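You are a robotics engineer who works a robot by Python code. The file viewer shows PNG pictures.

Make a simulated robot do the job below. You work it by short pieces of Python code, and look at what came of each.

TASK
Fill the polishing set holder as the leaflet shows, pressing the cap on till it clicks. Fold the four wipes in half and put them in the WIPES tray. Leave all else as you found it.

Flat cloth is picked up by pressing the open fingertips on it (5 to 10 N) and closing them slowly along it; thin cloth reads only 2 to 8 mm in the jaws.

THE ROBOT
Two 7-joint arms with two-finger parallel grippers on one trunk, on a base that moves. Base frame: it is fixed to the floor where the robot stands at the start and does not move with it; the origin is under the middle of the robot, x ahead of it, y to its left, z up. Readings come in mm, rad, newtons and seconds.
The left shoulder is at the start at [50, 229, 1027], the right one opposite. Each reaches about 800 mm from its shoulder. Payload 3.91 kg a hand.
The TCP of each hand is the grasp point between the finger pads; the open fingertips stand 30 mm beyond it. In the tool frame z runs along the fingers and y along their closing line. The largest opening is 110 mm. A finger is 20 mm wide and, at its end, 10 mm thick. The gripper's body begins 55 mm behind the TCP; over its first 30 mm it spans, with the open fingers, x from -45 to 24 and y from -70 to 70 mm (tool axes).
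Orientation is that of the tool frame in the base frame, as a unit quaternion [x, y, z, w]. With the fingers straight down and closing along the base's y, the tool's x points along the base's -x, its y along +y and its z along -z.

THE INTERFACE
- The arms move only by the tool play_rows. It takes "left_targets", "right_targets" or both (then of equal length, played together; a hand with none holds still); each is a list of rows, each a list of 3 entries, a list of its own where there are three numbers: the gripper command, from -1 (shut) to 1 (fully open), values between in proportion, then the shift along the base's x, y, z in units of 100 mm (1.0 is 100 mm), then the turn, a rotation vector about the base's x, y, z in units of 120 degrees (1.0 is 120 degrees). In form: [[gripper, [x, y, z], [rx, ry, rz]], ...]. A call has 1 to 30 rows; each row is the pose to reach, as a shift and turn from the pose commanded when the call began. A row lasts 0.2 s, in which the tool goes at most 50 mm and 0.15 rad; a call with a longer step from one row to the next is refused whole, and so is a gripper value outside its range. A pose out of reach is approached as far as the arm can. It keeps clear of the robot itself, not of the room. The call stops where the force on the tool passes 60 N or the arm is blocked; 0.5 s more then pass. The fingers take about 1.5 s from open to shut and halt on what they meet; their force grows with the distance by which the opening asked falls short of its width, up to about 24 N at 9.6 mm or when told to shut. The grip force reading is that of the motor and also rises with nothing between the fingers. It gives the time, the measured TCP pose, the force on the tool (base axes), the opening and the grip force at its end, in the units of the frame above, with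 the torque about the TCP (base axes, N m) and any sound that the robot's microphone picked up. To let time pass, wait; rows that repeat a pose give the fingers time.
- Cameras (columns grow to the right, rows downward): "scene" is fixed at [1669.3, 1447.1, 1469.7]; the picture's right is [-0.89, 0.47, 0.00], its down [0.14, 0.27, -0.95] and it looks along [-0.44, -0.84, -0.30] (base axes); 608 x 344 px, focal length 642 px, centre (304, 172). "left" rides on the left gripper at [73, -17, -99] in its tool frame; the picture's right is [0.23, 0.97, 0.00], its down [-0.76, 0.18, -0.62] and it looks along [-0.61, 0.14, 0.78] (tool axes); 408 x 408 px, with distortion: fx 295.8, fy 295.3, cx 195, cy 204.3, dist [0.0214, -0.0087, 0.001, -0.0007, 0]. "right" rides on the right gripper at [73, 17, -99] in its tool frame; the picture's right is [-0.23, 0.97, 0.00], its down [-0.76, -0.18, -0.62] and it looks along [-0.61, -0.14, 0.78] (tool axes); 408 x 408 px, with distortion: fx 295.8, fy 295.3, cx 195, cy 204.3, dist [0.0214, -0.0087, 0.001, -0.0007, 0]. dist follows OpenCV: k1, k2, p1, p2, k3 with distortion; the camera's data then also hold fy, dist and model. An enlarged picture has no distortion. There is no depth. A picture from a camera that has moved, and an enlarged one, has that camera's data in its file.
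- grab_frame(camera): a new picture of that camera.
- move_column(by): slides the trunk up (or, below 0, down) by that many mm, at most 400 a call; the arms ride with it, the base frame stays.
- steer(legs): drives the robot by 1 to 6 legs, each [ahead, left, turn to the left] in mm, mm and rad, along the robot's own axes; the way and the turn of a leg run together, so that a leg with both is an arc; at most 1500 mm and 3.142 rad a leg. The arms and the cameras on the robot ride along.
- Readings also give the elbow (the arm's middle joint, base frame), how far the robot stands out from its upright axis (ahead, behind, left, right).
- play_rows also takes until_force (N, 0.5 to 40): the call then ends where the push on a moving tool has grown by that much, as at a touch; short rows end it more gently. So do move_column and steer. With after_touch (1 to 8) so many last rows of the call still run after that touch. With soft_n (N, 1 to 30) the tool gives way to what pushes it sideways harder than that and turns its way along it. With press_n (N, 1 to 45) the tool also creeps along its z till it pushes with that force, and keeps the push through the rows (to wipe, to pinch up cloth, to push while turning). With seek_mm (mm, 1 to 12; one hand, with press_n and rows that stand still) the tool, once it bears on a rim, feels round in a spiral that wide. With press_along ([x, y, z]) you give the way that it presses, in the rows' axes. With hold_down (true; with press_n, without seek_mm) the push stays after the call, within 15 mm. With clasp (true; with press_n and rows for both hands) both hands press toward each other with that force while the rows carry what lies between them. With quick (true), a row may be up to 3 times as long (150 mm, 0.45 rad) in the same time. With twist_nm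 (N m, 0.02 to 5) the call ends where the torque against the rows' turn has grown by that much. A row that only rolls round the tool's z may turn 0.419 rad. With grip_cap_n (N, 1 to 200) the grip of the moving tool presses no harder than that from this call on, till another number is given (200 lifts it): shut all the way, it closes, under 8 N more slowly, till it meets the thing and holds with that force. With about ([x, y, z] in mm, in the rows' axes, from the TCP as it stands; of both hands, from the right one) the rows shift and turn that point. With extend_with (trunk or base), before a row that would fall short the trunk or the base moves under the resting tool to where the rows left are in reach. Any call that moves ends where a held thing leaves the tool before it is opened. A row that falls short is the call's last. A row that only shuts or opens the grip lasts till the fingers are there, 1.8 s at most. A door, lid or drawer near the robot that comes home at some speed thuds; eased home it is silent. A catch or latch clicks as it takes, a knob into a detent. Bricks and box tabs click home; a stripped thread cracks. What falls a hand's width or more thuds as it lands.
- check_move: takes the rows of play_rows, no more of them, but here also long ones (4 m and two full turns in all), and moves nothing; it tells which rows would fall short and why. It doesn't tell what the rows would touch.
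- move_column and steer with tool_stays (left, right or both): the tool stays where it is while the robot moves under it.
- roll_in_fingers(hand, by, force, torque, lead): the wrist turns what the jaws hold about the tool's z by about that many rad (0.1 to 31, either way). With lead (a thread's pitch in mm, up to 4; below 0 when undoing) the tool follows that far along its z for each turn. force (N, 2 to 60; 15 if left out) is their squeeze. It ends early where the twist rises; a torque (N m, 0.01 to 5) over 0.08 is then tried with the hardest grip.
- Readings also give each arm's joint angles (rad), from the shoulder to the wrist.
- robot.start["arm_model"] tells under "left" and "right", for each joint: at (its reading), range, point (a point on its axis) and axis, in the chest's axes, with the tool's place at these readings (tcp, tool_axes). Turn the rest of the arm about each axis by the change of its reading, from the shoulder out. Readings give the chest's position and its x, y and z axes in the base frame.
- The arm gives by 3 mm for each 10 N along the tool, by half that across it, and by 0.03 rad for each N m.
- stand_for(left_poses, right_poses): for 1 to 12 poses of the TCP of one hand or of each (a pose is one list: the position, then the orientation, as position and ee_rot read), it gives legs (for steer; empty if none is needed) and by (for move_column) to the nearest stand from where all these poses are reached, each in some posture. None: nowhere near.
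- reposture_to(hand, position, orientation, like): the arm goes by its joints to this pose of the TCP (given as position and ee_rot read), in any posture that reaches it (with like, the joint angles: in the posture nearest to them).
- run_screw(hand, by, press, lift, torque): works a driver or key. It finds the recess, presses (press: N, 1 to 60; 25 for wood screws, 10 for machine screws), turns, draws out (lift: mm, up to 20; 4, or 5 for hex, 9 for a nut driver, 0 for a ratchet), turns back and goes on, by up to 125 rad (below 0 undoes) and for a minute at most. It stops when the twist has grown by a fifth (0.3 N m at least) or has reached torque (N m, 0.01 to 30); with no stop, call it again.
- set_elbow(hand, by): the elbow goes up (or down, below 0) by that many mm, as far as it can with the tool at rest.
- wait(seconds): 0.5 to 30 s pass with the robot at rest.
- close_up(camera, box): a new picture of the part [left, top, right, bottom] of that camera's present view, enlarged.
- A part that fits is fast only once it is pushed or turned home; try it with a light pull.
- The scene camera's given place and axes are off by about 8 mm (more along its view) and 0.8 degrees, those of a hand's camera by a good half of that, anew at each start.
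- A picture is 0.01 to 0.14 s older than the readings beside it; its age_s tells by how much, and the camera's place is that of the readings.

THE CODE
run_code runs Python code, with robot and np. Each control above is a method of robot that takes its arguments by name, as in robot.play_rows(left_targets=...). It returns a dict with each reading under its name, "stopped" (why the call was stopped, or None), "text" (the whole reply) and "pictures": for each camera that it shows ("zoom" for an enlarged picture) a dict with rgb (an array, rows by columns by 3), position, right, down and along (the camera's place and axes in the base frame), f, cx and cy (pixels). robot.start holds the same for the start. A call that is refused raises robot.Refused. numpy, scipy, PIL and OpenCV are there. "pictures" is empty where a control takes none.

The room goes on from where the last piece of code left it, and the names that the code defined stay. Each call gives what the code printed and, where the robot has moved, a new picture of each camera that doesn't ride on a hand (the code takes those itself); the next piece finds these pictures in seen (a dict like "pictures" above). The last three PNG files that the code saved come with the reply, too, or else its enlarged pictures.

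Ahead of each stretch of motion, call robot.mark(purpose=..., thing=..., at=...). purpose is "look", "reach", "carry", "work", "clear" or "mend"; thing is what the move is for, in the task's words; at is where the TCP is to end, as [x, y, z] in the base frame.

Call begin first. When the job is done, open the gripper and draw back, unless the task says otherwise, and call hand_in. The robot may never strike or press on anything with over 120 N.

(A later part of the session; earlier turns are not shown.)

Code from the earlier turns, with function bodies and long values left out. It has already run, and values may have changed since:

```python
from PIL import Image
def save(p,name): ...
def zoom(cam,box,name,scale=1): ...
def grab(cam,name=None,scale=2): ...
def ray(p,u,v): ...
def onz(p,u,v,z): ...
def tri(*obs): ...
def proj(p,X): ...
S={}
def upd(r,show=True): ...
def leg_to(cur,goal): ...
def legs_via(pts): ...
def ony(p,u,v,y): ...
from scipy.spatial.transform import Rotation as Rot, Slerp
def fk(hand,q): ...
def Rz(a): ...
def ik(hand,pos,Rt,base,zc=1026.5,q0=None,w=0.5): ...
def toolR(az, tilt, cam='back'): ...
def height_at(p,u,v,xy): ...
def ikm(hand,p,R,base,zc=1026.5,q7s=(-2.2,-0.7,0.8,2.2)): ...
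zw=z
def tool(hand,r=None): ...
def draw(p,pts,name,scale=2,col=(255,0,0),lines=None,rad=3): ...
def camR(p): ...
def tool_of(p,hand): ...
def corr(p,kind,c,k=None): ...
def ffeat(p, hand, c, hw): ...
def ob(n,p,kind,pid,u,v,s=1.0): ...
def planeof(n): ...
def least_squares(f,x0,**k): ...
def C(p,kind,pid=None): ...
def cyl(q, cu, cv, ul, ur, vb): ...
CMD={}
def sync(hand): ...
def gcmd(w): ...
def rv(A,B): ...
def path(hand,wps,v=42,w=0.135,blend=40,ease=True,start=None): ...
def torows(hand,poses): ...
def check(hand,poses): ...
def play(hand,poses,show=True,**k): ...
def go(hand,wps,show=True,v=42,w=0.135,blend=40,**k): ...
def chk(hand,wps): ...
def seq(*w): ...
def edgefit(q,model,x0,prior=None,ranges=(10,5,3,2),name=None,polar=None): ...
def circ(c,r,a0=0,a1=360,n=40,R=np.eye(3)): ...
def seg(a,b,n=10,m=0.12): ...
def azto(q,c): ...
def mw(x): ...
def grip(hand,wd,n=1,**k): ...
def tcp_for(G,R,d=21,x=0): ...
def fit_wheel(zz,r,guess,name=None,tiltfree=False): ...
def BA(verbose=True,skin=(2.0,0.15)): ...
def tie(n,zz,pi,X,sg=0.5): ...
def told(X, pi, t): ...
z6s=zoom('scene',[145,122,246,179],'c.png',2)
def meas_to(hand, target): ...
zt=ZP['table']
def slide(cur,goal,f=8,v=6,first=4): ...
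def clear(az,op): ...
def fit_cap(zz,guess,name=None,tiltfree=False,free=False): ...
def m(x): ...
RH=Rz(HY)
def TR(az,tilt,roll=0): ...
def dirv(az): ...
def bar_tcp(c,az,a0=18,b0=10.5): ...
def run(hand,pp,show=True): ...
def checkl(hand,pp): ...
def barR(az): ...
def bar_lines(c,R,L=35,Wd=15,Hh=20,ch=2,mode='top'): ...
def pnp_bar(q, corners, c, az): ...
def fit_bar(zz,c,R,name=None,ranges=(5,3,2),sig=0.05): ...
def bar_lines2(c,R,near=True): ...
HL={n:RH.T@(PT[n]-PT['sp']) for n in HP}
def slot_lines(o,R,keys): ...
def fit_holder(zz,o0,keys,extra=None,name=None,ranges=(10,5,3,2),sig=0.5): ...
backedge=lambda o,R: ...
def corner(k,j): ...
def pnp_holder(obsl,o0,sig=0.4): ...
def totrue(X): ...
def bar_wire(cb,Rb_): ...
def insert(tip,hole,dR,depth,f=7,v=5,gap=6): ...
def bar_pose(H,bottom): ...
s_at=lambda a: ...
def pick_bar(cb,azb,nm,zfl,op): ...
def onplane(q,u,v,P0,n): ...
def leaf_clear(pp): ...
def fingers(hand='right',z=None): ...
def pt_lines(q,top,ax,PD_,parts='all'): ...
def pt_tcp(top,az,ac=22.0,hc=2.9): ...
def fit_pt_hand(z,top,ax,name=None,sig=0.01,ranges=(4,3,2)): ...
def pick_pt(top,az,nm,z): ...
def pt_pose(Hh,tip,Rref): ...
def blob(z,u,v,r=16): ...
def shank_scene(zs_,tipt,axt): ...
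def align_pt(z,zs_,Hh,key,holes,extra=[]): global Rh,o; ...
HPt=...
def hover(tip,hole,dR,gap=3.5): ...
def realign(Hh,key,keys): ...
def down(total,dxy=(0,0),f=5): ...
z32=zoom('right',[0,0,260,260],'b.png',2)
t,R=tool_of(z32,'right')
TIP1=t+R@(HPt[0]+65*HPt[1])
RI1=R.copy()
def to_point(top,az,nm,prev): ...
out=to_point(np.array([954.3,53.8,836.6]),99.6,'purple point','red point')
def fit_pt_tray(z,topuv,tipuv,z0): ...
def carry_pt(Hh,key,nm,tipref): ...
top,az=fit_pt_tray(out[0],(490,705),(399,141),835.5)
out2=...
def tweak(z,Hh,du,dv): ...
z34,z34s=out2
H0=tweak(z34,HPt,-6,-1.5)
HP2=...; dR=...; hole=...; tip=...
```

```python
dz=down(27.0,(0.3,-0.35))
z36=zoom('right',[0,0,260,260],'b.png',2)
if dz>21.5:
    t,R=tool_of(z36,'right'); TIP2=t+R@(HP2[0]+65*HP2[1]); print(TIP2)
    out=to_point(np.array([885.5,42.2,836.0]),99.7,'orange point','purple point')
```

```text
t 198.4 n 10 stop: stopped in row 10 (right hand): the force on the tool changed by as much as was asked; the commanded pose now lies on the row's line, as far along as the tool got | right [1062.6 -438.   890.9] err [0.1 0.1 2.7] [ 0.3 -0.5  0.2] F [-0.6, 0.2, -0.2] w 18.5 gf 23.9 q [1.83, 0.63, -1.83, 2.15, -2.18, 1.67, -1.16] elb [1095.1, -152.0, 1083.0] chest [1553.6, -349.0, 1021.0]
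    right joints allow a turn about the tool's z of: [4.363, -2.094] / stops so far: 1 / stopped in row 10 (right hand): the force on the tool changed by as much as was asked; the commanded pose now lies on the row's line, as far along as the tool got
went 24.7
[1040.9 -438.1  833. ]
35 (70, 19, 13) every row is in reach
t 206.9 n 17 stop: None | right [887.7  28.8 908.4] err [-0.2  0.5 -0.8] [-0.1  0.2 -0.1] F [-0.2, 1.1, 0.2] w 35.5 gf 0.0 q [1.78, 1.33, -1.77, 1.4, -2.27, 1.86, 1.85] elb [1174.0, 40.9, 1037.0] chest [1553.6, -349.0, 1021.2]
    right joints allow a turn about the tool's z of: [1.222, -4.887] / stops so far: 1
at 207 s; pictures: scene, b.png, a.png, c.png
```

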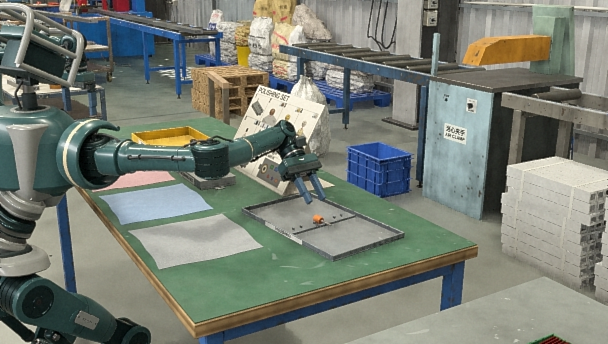

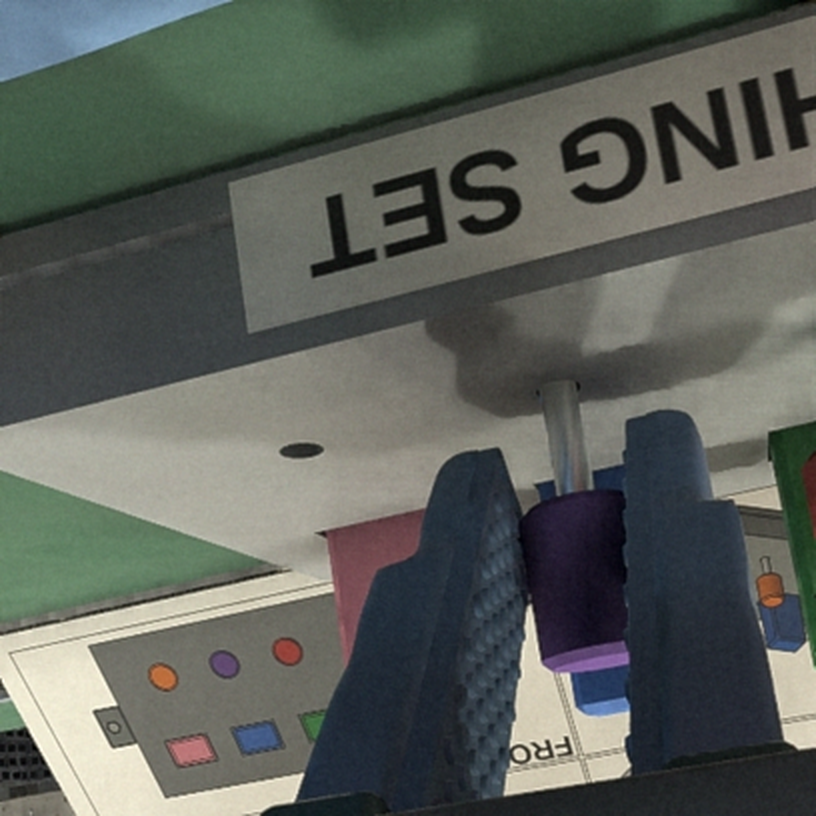

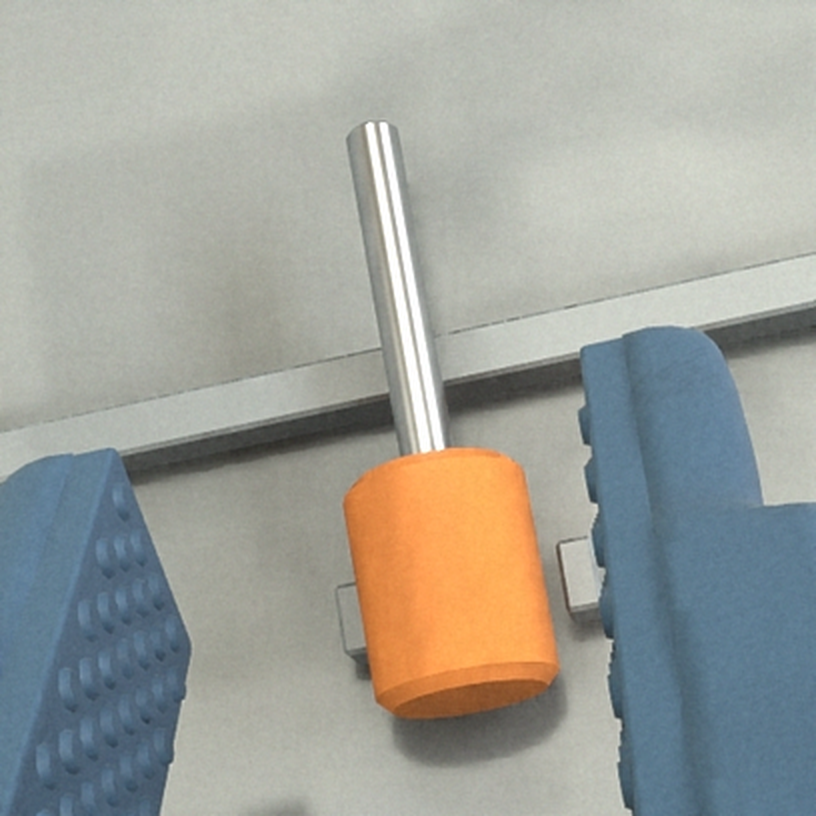

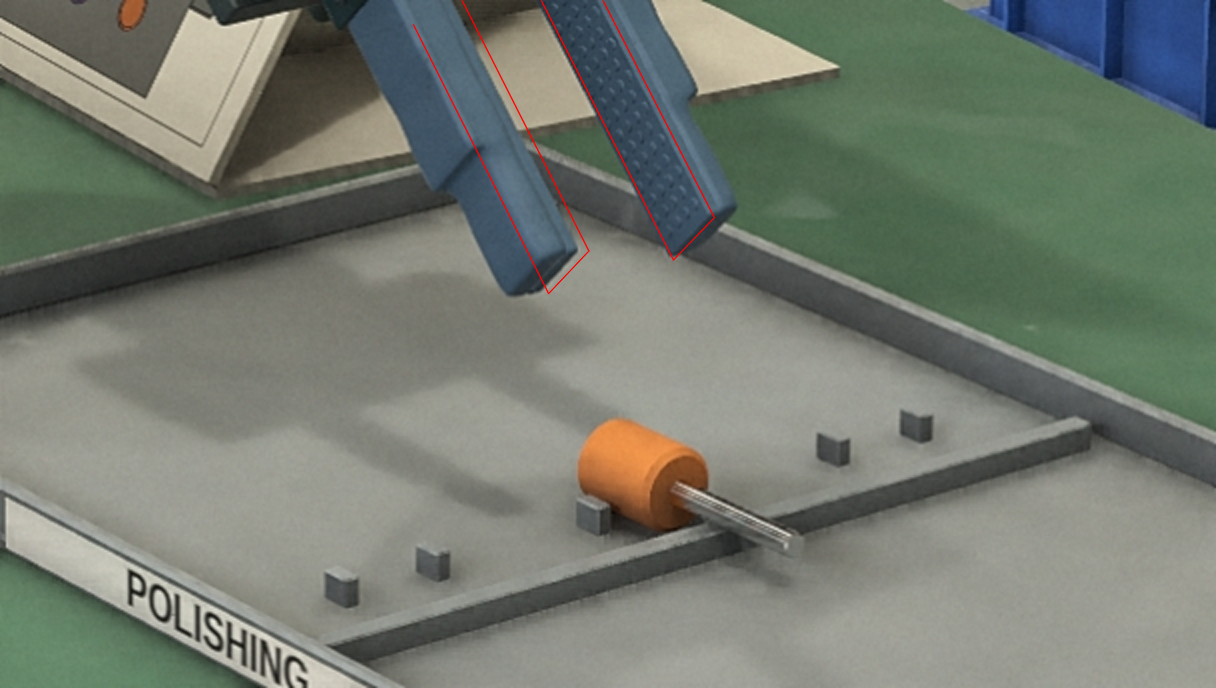

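```python
def fit_pt_tray(z,topuv,tipuv,z0):
    q=C(z,'right'); a=onz(q,topuv[0]/2,topuv[1]/2,z0); b=onz(q,tipuv[0]/2,tipuv[1]/2,z0); az0=np.degrees(np.arctan2(*(b-a)[1::-1]))
    x=edgefit(q,lambda x:pt_lines(q,x[:3],dirv(x[3]),[24.92,1.53,64.5,2.98,9.98]),[*a,az0],prior=lambda x:[(x[2]-z0)/0.05],ranges=(3,2,2)); return x[:3],x[3]
top,az=fit_pt_tray(out[0],(470,697),(372,127),836.2)
z37,HP3=pick_pt(top+dirv(az)*0.6+[0,0,0.3],az,'orange point',out[0]); Image.open('b.png').save('a.png')
if 17<S['right_gripper_width']<20.5 and np.linalg.norm(HP3[0]-HPt[0])<2.5:
    out3=carry_pt(HP3,'r3','orange point',TIP2+RH@[0.6,44.9,0])
```

```text
fit [883.44, 41.97, 836.19, 100.22] n 103 / 105 med 0.24
every row is in reach
t 208.8 n 5 stop: None | right [882.3  50.  858.3] err [-0.2  0.4 -0.2] [ 0.1  0.2 -0.1] F [-0.5, 1.0, 0.1] w 18.5 gf 24.6 q [1.67, 1.35, -1.79, 1.35, -2.27, 1.71, 1.89] elb [1177.0, 44.9, 1025.9] chest [1553.6, -349.0, 1021.2]
    right joints allow a turn about the tool's z of: [1.047, -4.887] / stops so far: 1
hand vs aim [-0.   0.1  0.3]
fit [883.02, 42.49, 835.31, 0.0, 0.01] n 67 / 85 med 0.2
 top in tool [-21.7  -0.2  10.4] axis [0.7, -0.002, 0.715]
35 every row is in reach (70, 16, 13)
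t 216.7 n 17 stop: None | right [1062.  -392.9  920.8] err [ 0.  -0.5 -0.7] [-0.1  0.2  0.1] F [-0.8, 0.2, -1.4] w 18.5 gf 24.2 q [2.0, 0.77, -1.9, 2.26, -2.08, 1.63, -1.2] elb [1109.9, -103.0, 1113.1] chest [1553.6, -349.0, 1021.3]
    right joints allow a turn about the tool's z of: [4.363, -1.92] / stops so far: 1
at 217 s; pictures: scene, a.png, b.png, c.png
```

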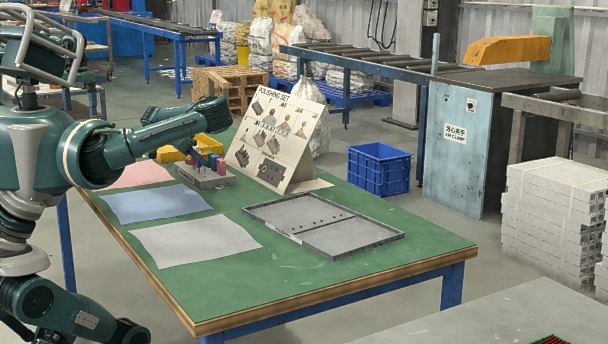

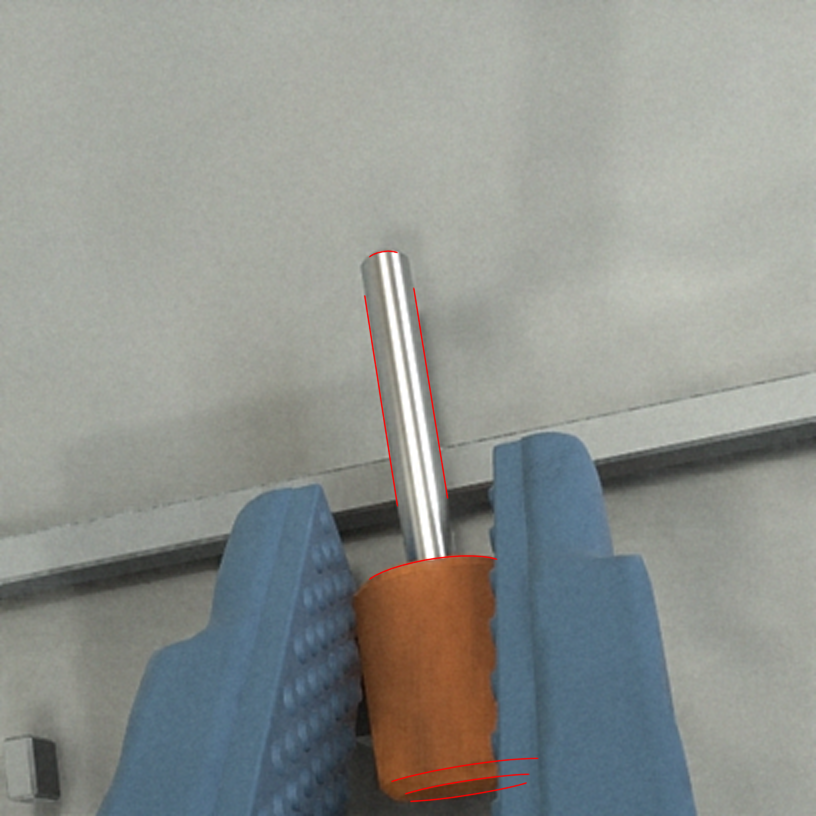

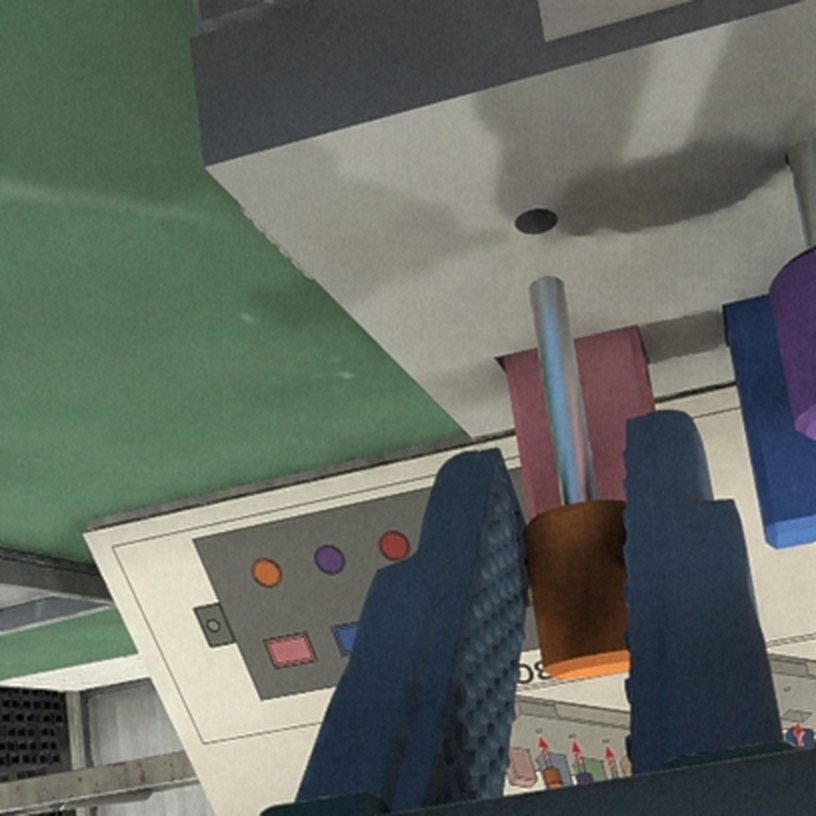

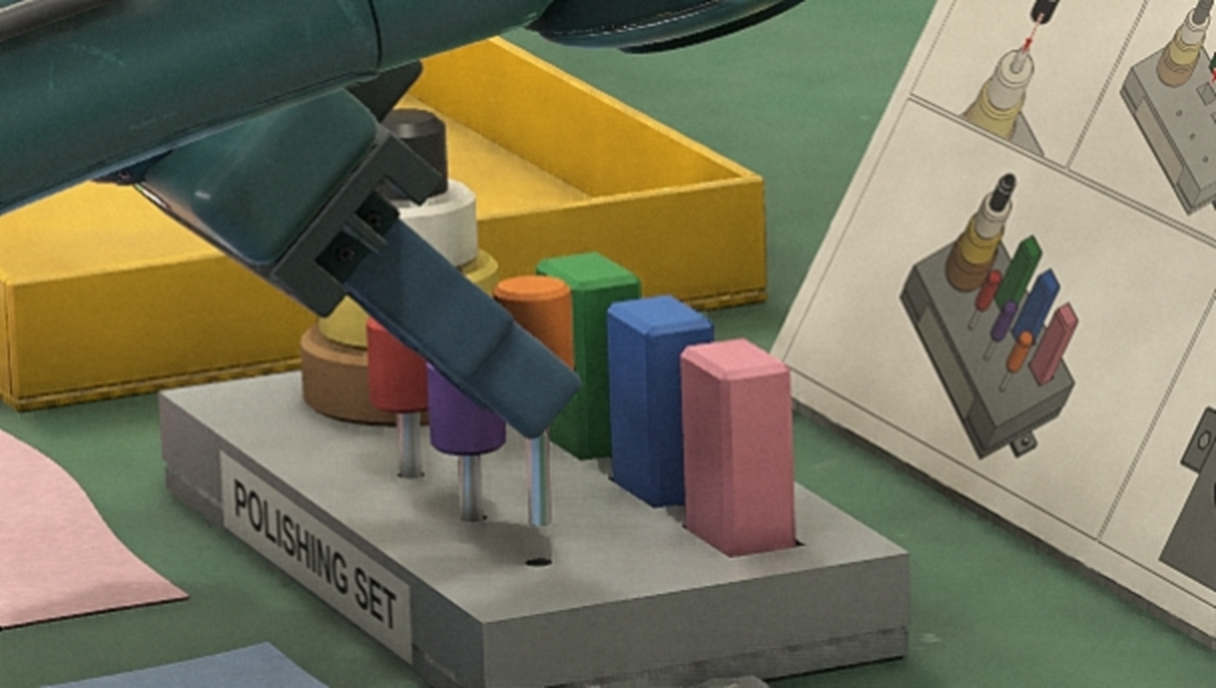

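```python
z38,z38s=out3
tip,hole,dR,HP3=align_pt(z38,z38s,HP3,'r3',dict(r3=(536,221)),[(z38,corner('s3','d'),(495,358)),(z38,corner('s2','d'),(722,306)),(z38,HL['cFR'],(206,167)),(z38,HL['cBR'],(470,437))])
if np.linalg.norm((tip-hole)[:2])<3:
    hover(tip,hole,dR)
    z39,z39s,hs=realign(HP3,'r3',['r3'])
    Image.open('c.png').crop((430,440,650,605)).resize((880,660),Image.LANCZOS).save('c.png')
    z39c=zoom('right',[140,55,205,120],'b.png',2)
```

```text
res [-1.2  0.6 -0.8 -0.2  1.  -0.3  0.3 -0.2  1.   0.1  0.1 -0.1 -1.6] rot [0.03, -0.02, -0.47] offset [-1.2  1.9  2.4]
fit [1038.54, -393.21, 928.93, -0.0, 0.0] n 70 / 85 med 0.2
 top in tool [-21.6  -0.1  10.2] axis [0.699, -0.002, 0.715]
fit [-1.27] n 26 / 36 med 0.15
tip [1038.3 -393.4  863.9] scene says -1.27 -> [1039.6 -393.5  864.6] hole [1040.3 -393.5  853.9] lean deg [0.19, -0.23, -0.0]
at 217 s; pictures: scene, c.png, b.png
```

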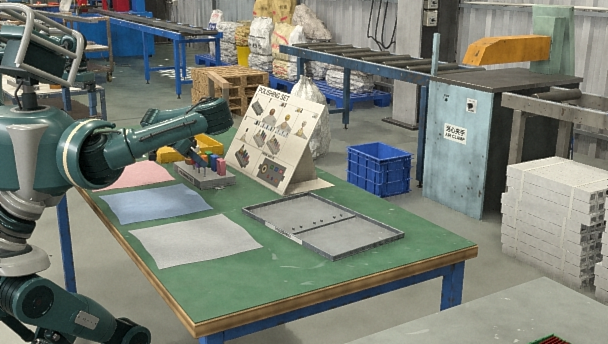

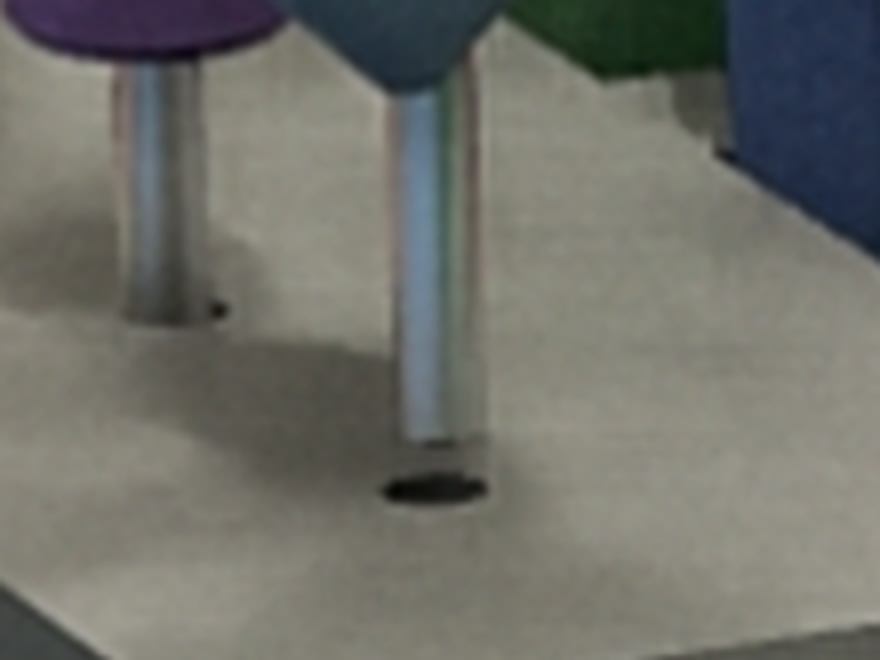

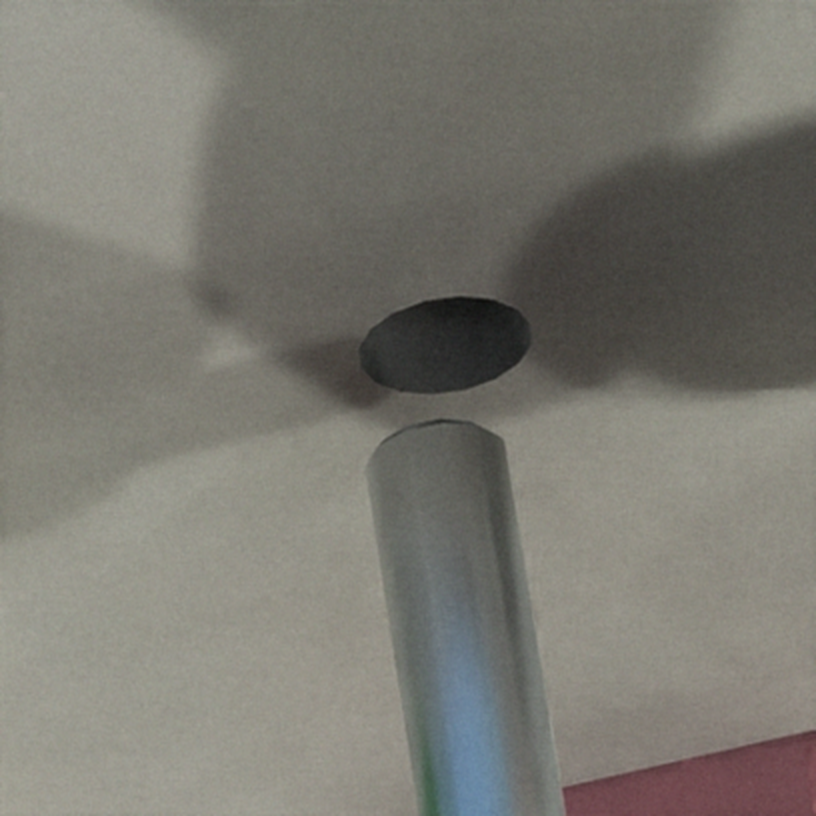

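```python
dz=down(26.5,(0.45,-1.1))
zs=zoom('scene',[160,130,261,187],'c.png',2)
```

```text
t 220.1 n 10 stop: stopped in row 10 (right hand): the force on the tool changed by as much as was asked; the commanded pose now lies on the row's line, as far along as the tool got | right [1062.6 -393.4  889.8] err [-0.3  0.3  1.9] [-0.2  0.7  0. ] F [-0.7, -0.3, -0.6] w 18.5 gf 24.5 q [1.93, 0.75, -1.94, 2.27, -2.17, 1.62, -1.15] elb [1104.0, -109.8, 1098.9] chest [1553.6, -349.0, 1021.3]
    right joints allow a turn about the tool's z of: [4.538, -2.094] / stops so far: 1 / stopped in row 10 (right hand): the force on the tool changed by as much as was asked; the commanded pose now lies on the row's line, as far along as the tool got
went 24.4
at 220 s; pictures: scene, c.png
```

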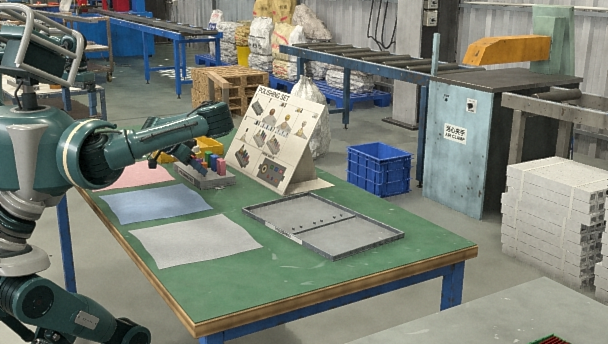

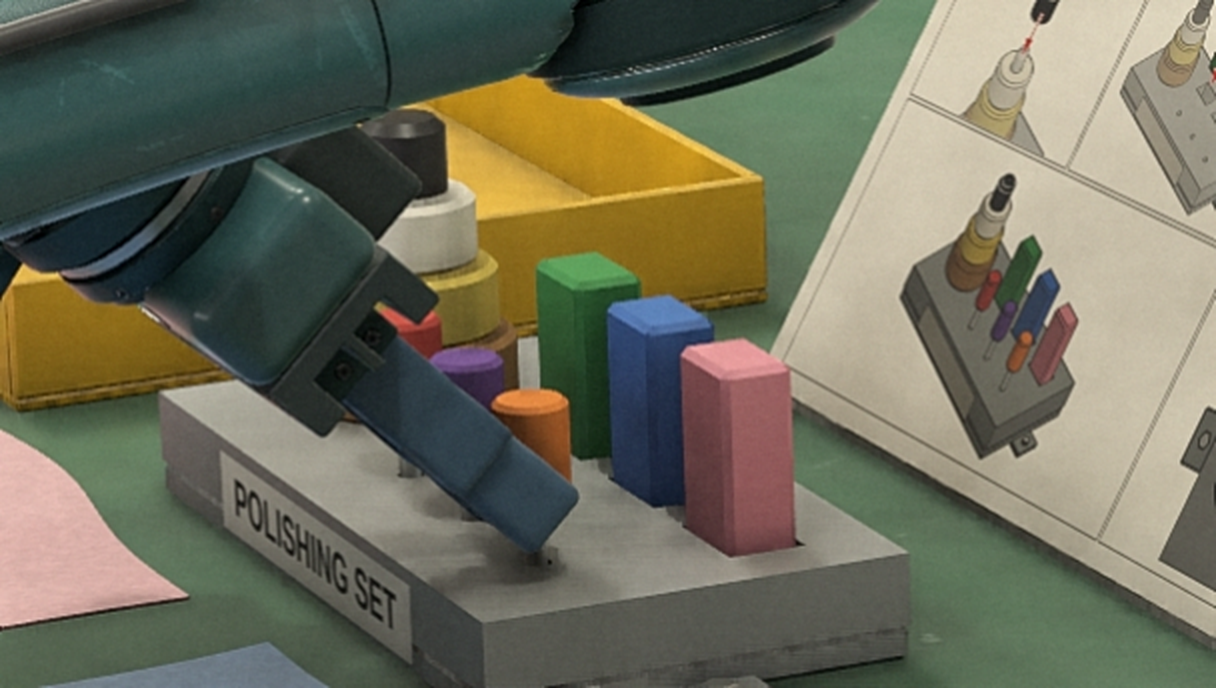

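```python
qw=C(zw,'scene')
WP={n:[onz(qw,u/2,v/2,zt+1) for u,v in pts] for n,pts in dict(white=[(162,138),(360,116),(412,160),(199,187)],pink=[(215,197),(427,168),(495,222),(260,258)],blue=[(278,271),(515,236),(602,305),(343,351)],grey=[(361,369),(627,321),(742,413),(449,477)]).items()}
for n in WP: print(n,np.round(WP[n])[:,:2].tolist(),np.mean(WP[n],0))
zy=zoom('scene',[120,112,245,182],'a.png',2)
AT=182.9; nF=dirv(AT); nL=dirv(AT+90)
def pinchR(hand,tau=7,pitch=0):
    R=toolR(AT+90 if hand=='right' else AT-90,tau,'front')
    return Rot.from_rotvec(-nL*np.radians(pitch)).as_matrix()@R     # pitch>0: fingers lean forward
print(pinchR('right',7,25)[:,2].round(2).tolist())
def pair(c,half,h,tau=7,pitch=0):
    out={}
    for hand,s in(('left',1),('right',-1)):
        R=pinchR(hand,tau,pitch); out[hand]=(np.array([c[0],c[1],zt+h])+s*half*nL-30*R[:,2],R)
    return out
np.set_printoptions(precision=2)
for nm,base,P_ in(('pinch',(1565,-330,np.radians(AT)),pair(np.mean(WP['blue'],0),108,0)),('lift',(1565,-330,np.radians(AT)),pair(np.mean(WP['blue'],0),108,190)),
   ('trayfar',(1585,-800,np.radians(AT)),pair([915,-850],108,190,7,25)),('traynear',(1585,-800,np.radians(AT)),pair([1060,-845],108,8,7,25)),('pink',(1585,-800,np.radians(AT)),pair(np.mean(WP['pink'],0),108,0)),('white',(1585,-800,np.radians(AT)),pair(np.mean(WP['white'],0),108,0))):
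    for hand in P_:
        q,e1,e2,pts=ikm(hand,*P_[hand],base,1021,q7s=(-0.5,)); print(nm,hand,q,round(e1,1),'elbow',pts[3].round(),'reach',np.linalg.norm(pts[5]-pts[1]).round())
np.set_printoptions(precision=1)
```

```text
white [[1394.0, -1052.0], [1130.0, -1051.0], [1124.0, -796.0], [1387.0, -794.0]] [1258.5 -923.3  824.9]
pink [[1376.0, -742.0], [1117.0, -751.0], [1107.0, -496.0], [1371.0, -488.0]] [1242.6 -619.3  824.9]
blue [[1362.0, -436.0], [1102.0, -436.0], [1092.0, -183.0], [1353.0, -177.0]] [1227.4 -308.   824.9]
grey [[1348.0, -125.0], [1086.0, -129.0], [1078.0, 125.0], [1339.0, 133.0]] [1212.9    1.   824.9]
[-0.41, -0.14, -0.9]
pinch left [ 2.01  0.57 -1.96  2.19 -1.32  1.13 -0.07] 0.0 elbow [1287. -725. 1131.] reach 316.0
pinch right [ 2.06  0.85 -2.03  2.28 -1.34  1.19 -0.26] 0.0 elbow [1297.  108. 1115.] reach 292.0
lift left [ 2.37  0.57 -1.76  1.93 -0.83  1.47 -0.27] 0.0 elbow [1343. -722. 1213.] reach 380.0
lift right [ 2.4   0.81 -1.8   2.01 -0.86  1.57 -0.4 ] 0.0 elbow [1336.  100. 1185.] reach 360.0
trayfar left [ 2.06  0.27 -1.92  0.89 -1.2   1.28 -1.02] 0.0 elbow [ 1280. -1110.  1159.] reach 568.0
trayfar right [ 2.06  0.19 -1.93  0.84 -1.19  1.28 -0.99] 0.0 elbow [1247. -546. 1159.] reach 574.0
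traynear left [ 1.94  0.67 -2.    1.88 -1.74  1.03 -0.32] 0.0 elbow [ 1315. -1221.  1104.] reach 392.0
traynear right [ 1.94  0.55 -2.    1.84 -1.73  1.03 -0.24] 0.0 elbow [1258. -439. 1112.] reach 401.0
pink left [ 2.02  0.03 -1.9   1.82 -1.19  1.06  0.07] 0.0 elbow [ 1264. -1034.  1150.] reach 407.0
pink right [ 2.15  1.42 -2.11  2.24 -1.4   1.46 -0.78] 0.0 elbow [1449. -273. 1047.] reach 302.0
white left [ 2.09  1.12 -2.06  2.31 -1.37  1.3  -0.46] 0.0 elbow [ 1424. -1309.  1087.] reach 283.0
white right [ 2.02  0.33 -1.93  2.06 -1.28  1.09  0.04] 0.0 elbow [1246. -506. 1144.] reach 347.0
at 220 s; pictures: a.png
```

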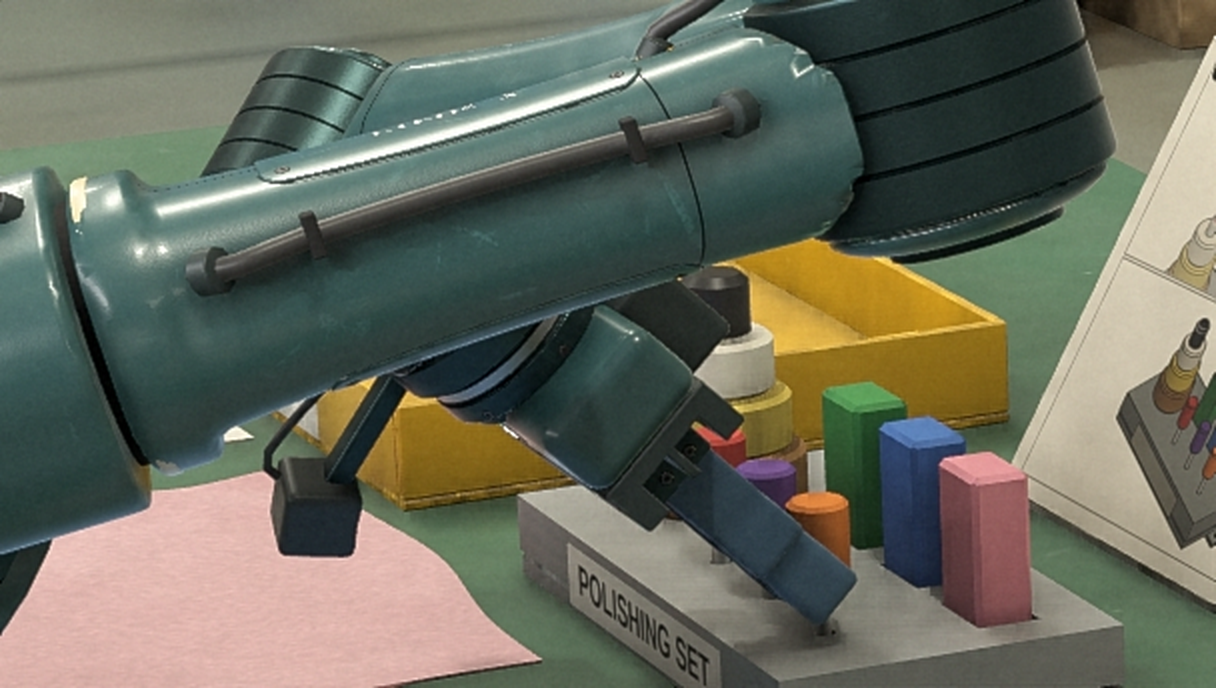

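```python
q6=C(z6s,'scene')
a=onz(q6,200/2,506/2,zt); ht=height_at(q6,189/2,378/2,a); print('tray height',ht-zt)
TRAY=[onz(q6,189/2,378/2,ht),onz(q6,943/2,273/2,ht),onz(q6,525/2,54/2,ht),onz(qw,372/2,94/2,ht)]; print(TRAY,np.mean(TRAY,0),[round(np.linalg.norm(TRAY[i]-TRAY[i-1])) for i in range(4)],np.degrees(np.arctan2(*(TRAY[1]-TRAY[0])[1::-1]))%360,np.degrees(np.arctan2(*(TRAY[2]-TRAY[1])[1::-1]))%360-90)
HH=('left','right')
def mixp(a,b,s): return [a[0]+(b[0]-a[0])*s,Rot.from_rotvec(rv(a[1],b[1])*s).as_matrix()@a[1],a[2]+(b[2]-a[2])*s]
def path2(wps,v=42,w=0.135,blend=40,start=None,ease=True):
    """wps: list of {hand:(pos,R[,width])}; both hands sampled on one clock"""
    P=[{h:list((start or CMD)[h]) for h in HH}]
    for wp in wps:
        n={}
        for h in HH:
            e=wp.get(h); pv=P[-1][h]
            n[h]=list(pv) if e is None else [np.array(e[0],float),pv[1] if e[1] is None else e[1],pv[2] if len(e)<3 or e[2] is None else e[2]]
        P.append(n)
    mx=lambda a,b,s:{h:mixp(a[h],b[h],s) for h in HH}
    dist=lambda a,b:max(max(np.linalg.norm(b[h][0]-a[h][0])/v,np.linalg.norm(rv(a[h][1],b[h][1]))/w,abs(b[h][2]-a[h][2])/16,1e-6) for h in HH)
    n=len(P)-1; fr=[min(0.5,blend/max(max(np.linalg.norm(P[i+1][h][0]-P[i][h][0]) for h in HH),1e-3)) for i in range(n)]; D=[]
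    for i in range(n):
        a=fr[i] if i>0 else 0; b=1-fr[i] if i<n-1 else 1
        D+=[mx(P[i],P[i+1],s) for s in np.linspace(a,b,20)]
        if i<n-1:
            A=mx(P[i],P[i+1],b); B=mx(P[i+1],P[i+2],fr[i+1]); D+=[mx(mx(A,P[i+1],s),mx(P[i+1],B,s),s) for s in np.linspace(0,1,14)[1:-1]]
    cum=np.r_[0,np.cumsum([dist(D[i],D[i+1]) for i in range(len(D)-1)])]; T=cum[-1]
    N=max(1,int(np.ceil(T+(1.0 if ease and T>1.2 else 0)-1e-6))); wt=np.ones(N)
    if ease and N>=3: wt[0]=0.55; wt[-1]=0.45
    out=[]
    for s in np.cumsum(wt)/wt.sum()*T:
        j=max(1,min(np.searchsorted(cum,s),len(D)-1)); out.append(mx(D[j-1],D[j],float(np.clip((s-cum[j-1])/(cum[j]-cum[j-1]),0,1))))
    out[-1]=P[-1]; return out
def rows2(pp): return {h+'_targets':torows(h,[p[h] for p in pp]) for h in HH}
def check2(pp):
    s=int(np.ceil(len(pp)/29)); sub=pp[s-1::s]
    if sub[-1] is not pp[-1]: sub=sub+[pp[-1]]
    return robot.check_move(**rows2(sub))['text'][:500]
def play2(pp,show=True,**k):
    r=robot.play_rows(**rows2(pp),**k); upd(r,False)
    for h in HH:
        if r['stopped'] or 'press_n' in k: sync(h); CMD[h][2]=pp[-1][h][2]
        else: CMD[h]=[pp[-1][h][0].copy(),pp[-1][h][1],pp[-1][h][2]]
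    if show:
        print('t',r['time_s'],'n',len(pp),'stop:',r['stopped'],'chest',r['chest position'],r.get('heard',''))
        for h in HH:
            t,R=tool(h); print('  ',h,t,'err',t-pp[-1][h][0],np.degrees(rv(pp[-1][h][1],R)),'F',r[h+'_force'],'w',r[h+'_gripper_width'],'gf',r[h+'_grip_force'],'q',np.round(r[h+'_joint angles'],2).tolist())
    return r
def run2(pp,show=True,**k):
    n=len(pp); m=int(np.ceil(n/30)); idx=np.linspace(0,n,m+1).round().astype(int)
    for i in range(m):
        r=play2(pp[idx[i]:idx[i+1]],show and i==m-1,**k)
        if r['stopped']: print('STOPPED',r['text'][-500:]); break
    return r
def ride(P_,b_from,b_to):
    R=Rz(b_to[2]-b_from[2]); return {h:(R@(e[0]-[b_from[0],b_from[1],0])+[b_to[0],b_to[1],0],R@e[1],*e[2:]) for h,e in P_.items()}
def withw(P_,w): return {h:(e[0],e[1],w) for h,e in P_.items()}
sync('left'); CMD['left'][2]=110.
B0=np.array(S['robot x, y, heading']); B1=np.array([1570,-320,np.radians(AT)-2*np.pi])
cB=np.mean(WP['blue'],0); HOV=withw(pair(cB,108,105),50)
tgt=ride(HOV,B1,B0); print({h:tgt[h][0] for h in HH})
p0,Ri,_=CMD['right']; pL=CMD['left']
st={'left':pL,'right':[p0,Ri,29]}
m=mixp(pL,list(tgt['left']),0.2)
pp=path2([{'right':(p0+[32,0,66],Ri),'left':tuple(m)},tgt],start=st,blend=30); print(len(pp),check2(pp))
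```

```text
tray height 38.74480789248855
[array([1099.5, -684.8,  862.7]), array([ 861.6, -698.6,  862.7]), array([  883.1, -1034.1,   862.7]), array([ 1118.4, -1018.8,   862.7])] [ 990.6 -859.1  862.7] [334, 238, 336, 236] 183.31913649678575 183.67616037018007
{'left': array([1298.7, -589.6,  958.7]), 'right': array([1189.4, -394.9,  958.7])}
14 every row is in reach
at 220 s; pictures: scene
```

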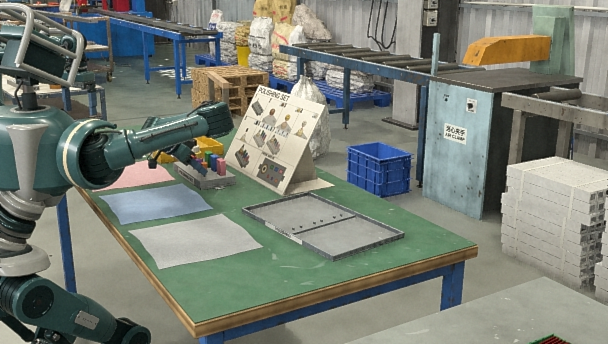

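```python
robot.mark(purpose='clear',thing='orange point',at=(p0+[32,0,66]).tolist())
grip('right',29.,show=False)
robot.mark(purpose='reach',thing='blue wipe',at=pair(cB,108,0)['right'][0].tolist())
r=run2(pp)
def drive(goals):
    b0=np.array(S['robot x, y, heading']); gs=[np.array([g[0],g[1],b0[2]+(g[2]-b0[2]+np.pi)%(2*np.pi)-np.pi]) for g in goals]
    r=robot.steer(legs=legs_via(gs)); upd(r,False); b1=np.array(S['robot x, y, heading'])
    print('t',r['time_s'],'stop',r['stopped'],'base',b1[:2],np.degrees(b1[2])%360,'chest',r['chest position'],r.get('heard',''))
    n=ride({h:tuple(CMD[h]) for h in HH},b0,b1)
    for h in HH:
        CMD[h]=list(n[h]); t,R=tool(h); print('  ',h,t,'vs ridden',t-CMD[h][0],np.degrees(rv(CMD[h][1],R)),'w',S[h+'_gripper_width'],'F',S[h+'_force'])
    return r
if not r['stopped']:
    drive([B1])
    pl40=grab('left','a.png'); pr40=grab('right','b.png'); zs=zoom('scene',[80,120,260,222],'c.png',2)
```

```text
t 224.1 n 14 stop: None chest [1553.6, -349.0, 1021.4] 
   left [1298.6 -589.7  958.7] err [-0.1 -0.1  0. ] [ 0.1 -0.1  0.3] F [-0.1, 0.0, 0.2] w 49.0 gf 0.0 q [2.48, 0.55, -2.12, 2.1, -0.85, 1.13, -0.36]
   right [1189.5 -394.8  958.6] err [ 0.1  0.1 -0.1] [-0.3 -0.4  0.2] F [0.2, -0.5, -0.8] w 50.5 gf 0.1 q [1.95, 0.84, -1.54, 2.15, -1.15, 1.56, -0.23]
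t 225.9 stop None base [1565.1 -318.3] 182.44037928895787 chest [1567.4, -318.8, 1021.2] 
   left [1231.5 -420.6  958.8] vs ridden [ 4.1 -5.5  0.1] [ 0.1 -0.1  0.6] w 49.0 F [0.0, -0.1, 0.4]
   right [1221.2 -197.4  958.6] vs ridden [ 3.3 -5.4 -0.1] [-0.4 -0.2  0.5] w 50.5 F [0.3, -0.3, -0.3]
at 226 s; pictures: scene, a.png, b.png, c.png
```

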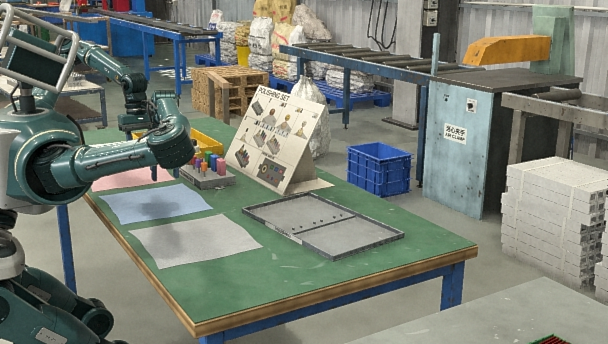

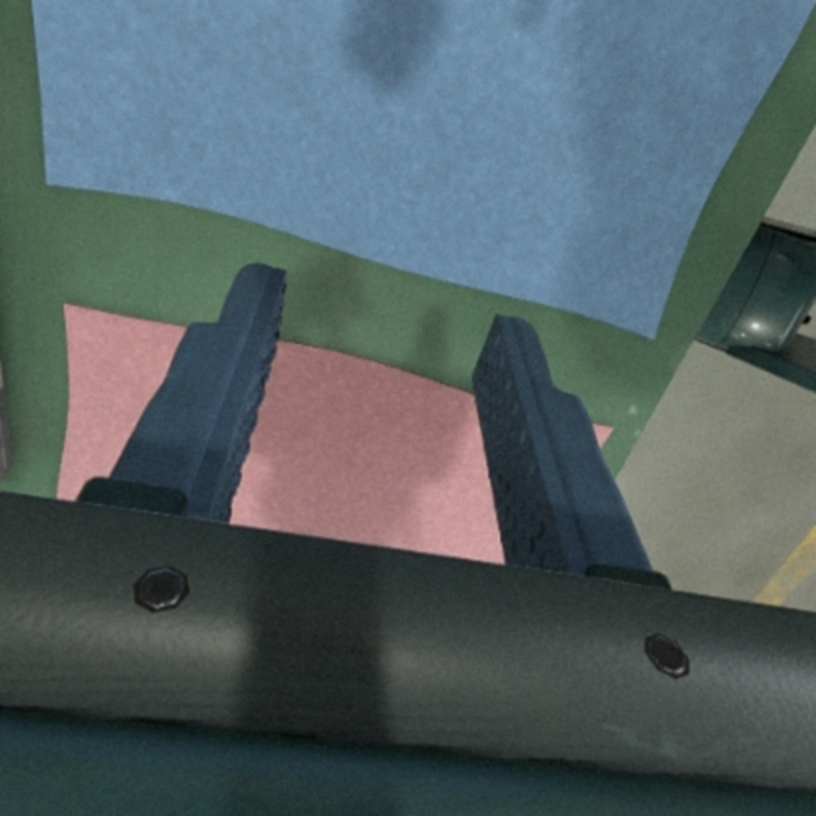

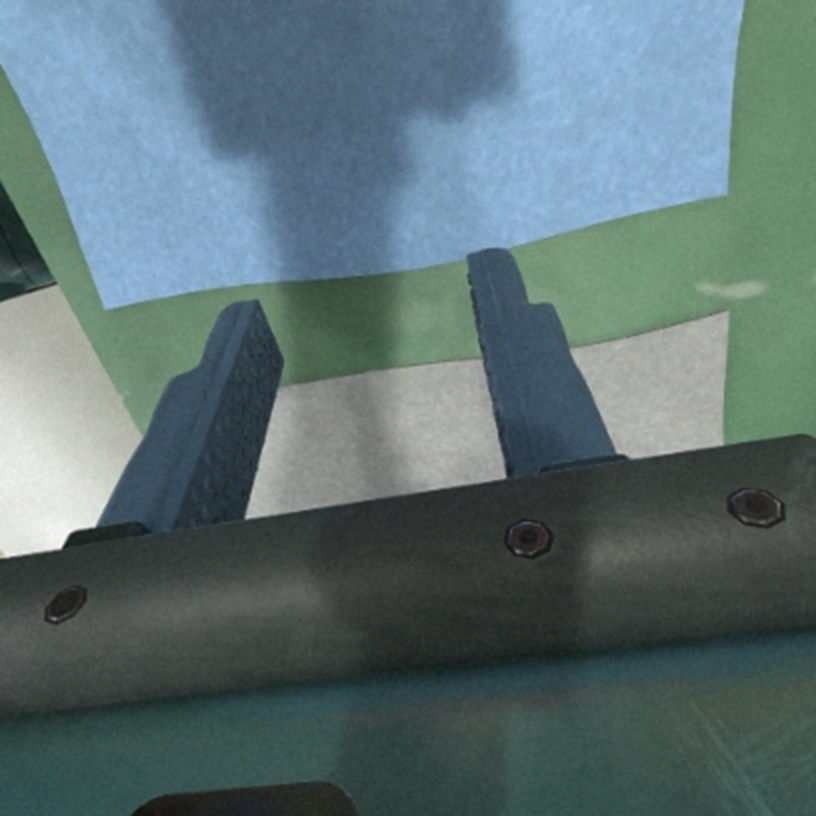

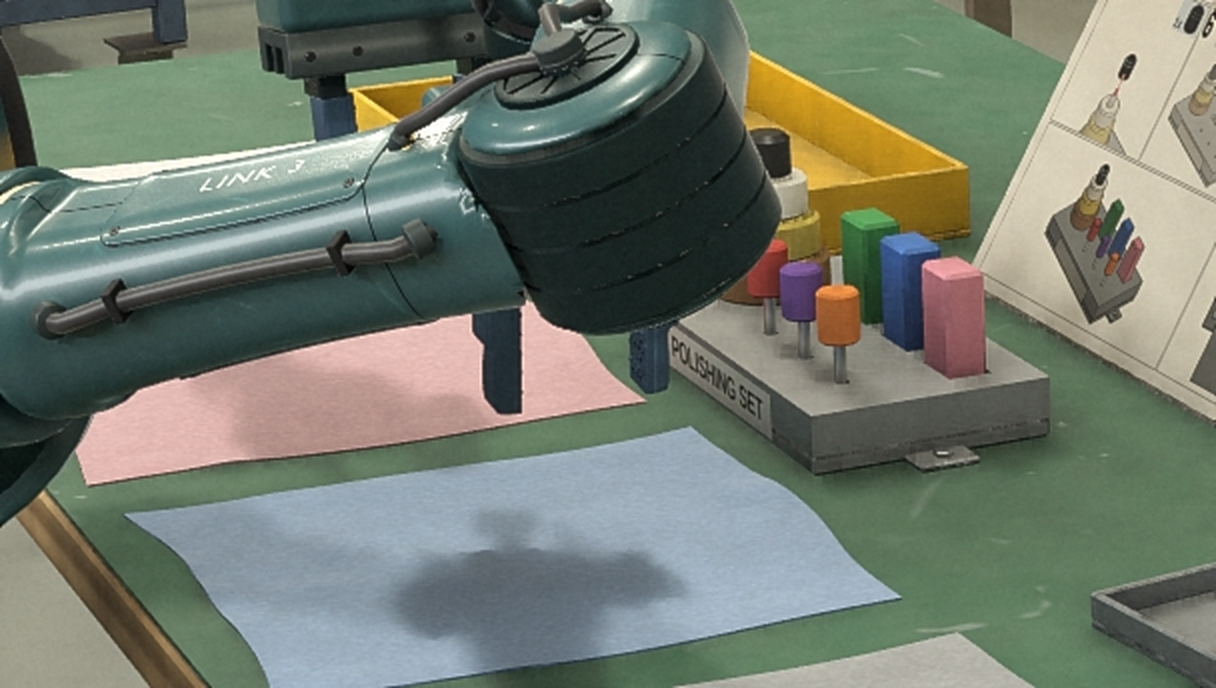

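```python
def synccam():
    for h in HH: g=CMD[h][2]; sync(h); CMD[h][2]=g
synccam()
ql=C(pl40,'left'); qr=C(pr40,'right'); zc=zt+1.5
loc=lambda X:np.array([(X-cB)@nF,(X-cB)@nL])
Lp=[onz(ql,u/2,v/2,zc) for u,v in((47,185),(655,339),(180,204),(330,246),(480,287),(33,0),(40,90),(690,232),(740,140),(816,8))]
Rp_=[onz(qr,u/2,v/2,zc) for u,v in((727,194),(105,309),(600,221),(400,272),(260,284),(731,90),(744,0),(70,205),(40,140),(0,62))]
print('left ',[loc(X).round(1).tolist() for X in Lp]); print('right',[loc(X).round(1).tolist() for X in Rp_])
print('scene',[loc(X).round(1).tolist() for X in WP['blue']])
print([loc(tool(h)[0]+30*tool(h)[1][:,2]) for h in HH])
```

```text
left  [[125.8, 124.2], [-128.8, 132.5], [77.7, 120.0], [19.1, 123.2], [-45.2, 126.4], [126.2, 65.8], [125.9, 92.1], [-120.7, 85.9], [-122.2, 50.8], [-125.4, 8.5]]
right [[128.4, -128.1], [-131.4, -121.0], [81.3, -128.0], [-0.4, -131.6], [-60.2, -124.3], [127.4, -91.9], [129.7, -65.7], [-124.1, -77.1], [-123.2, -52.8], [-123.7, -26.5]]
scene [[-128.2, 134.4], [131.7, 121.9], [128.6, -131.6], [-132.1, -124.7]]
[array([  1.6, 109. ]), array([   0.5, -106.9])]
at 226 s; pictures: none, as the robot has not moved
```

```python
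def pinch_pose(hand,pt,h,tau=7,pitch=0):
    R=pinchR(hand,tau,pitch); return (np.array([pt[0],pt[1],zt+h])-30*R[:,2],R)
PB={'left':cB+1*nF+103*nL,'right':cB+1*nF-110*nL}
tg={h:pinch_pose(h,PB[h],9) for h in HH}
pp=path2([tg],v=30); txt=check2(pp); print(txt)
if txt.startswith('every'):
    robot.mark(purpose='reach',thing='blue wipe',at=pinch_pose('right',PB['right'],2)[0].tolist())
    play2(pp,show=False)
    r=play2([{h:list(CMD[h]) for h in HH}]*5,press_n=7,press_along=[0,0,-1])
    print([ (tool(h)[0]+30*tool(h)[1][:,2]) for h in HH])
    grab('left','a.png'); grab('right','b.png'); zs=zoom('scene',[90,160,220,233],'c.png',2)
```

```text
every row is in reach
t 228.8 n 5 stop: None chest [1567.7, -318.6, 1022.4] 
   left [1232.9 -414.2  850.7] err [  1.1   0.4 -12. ] [-0.1 -0.1 -0.1] F [-0.1, -0.1, 0.3] w 49.0 gf 0.0 q [2.3, 0.43, -2.28, 2.19, -1.12, 0.84, -0.21]
   right [1220.4 -193.7  855.2] err [-0.2  0.8 -7.5] [ 0.1  0.3 -0.1] F [0.9, 0.7, 9.3] w 50.5 gf 0.0 q [1.74, 0.87, -1.68, 2.25, -1.45, 1.4, -0.21]
[array([1232.8, -410.6,  820.9]), array([1220.4, -197.3,  825.4])]
at 229 s; pictures: scene, a.png, b.png, c.png
```

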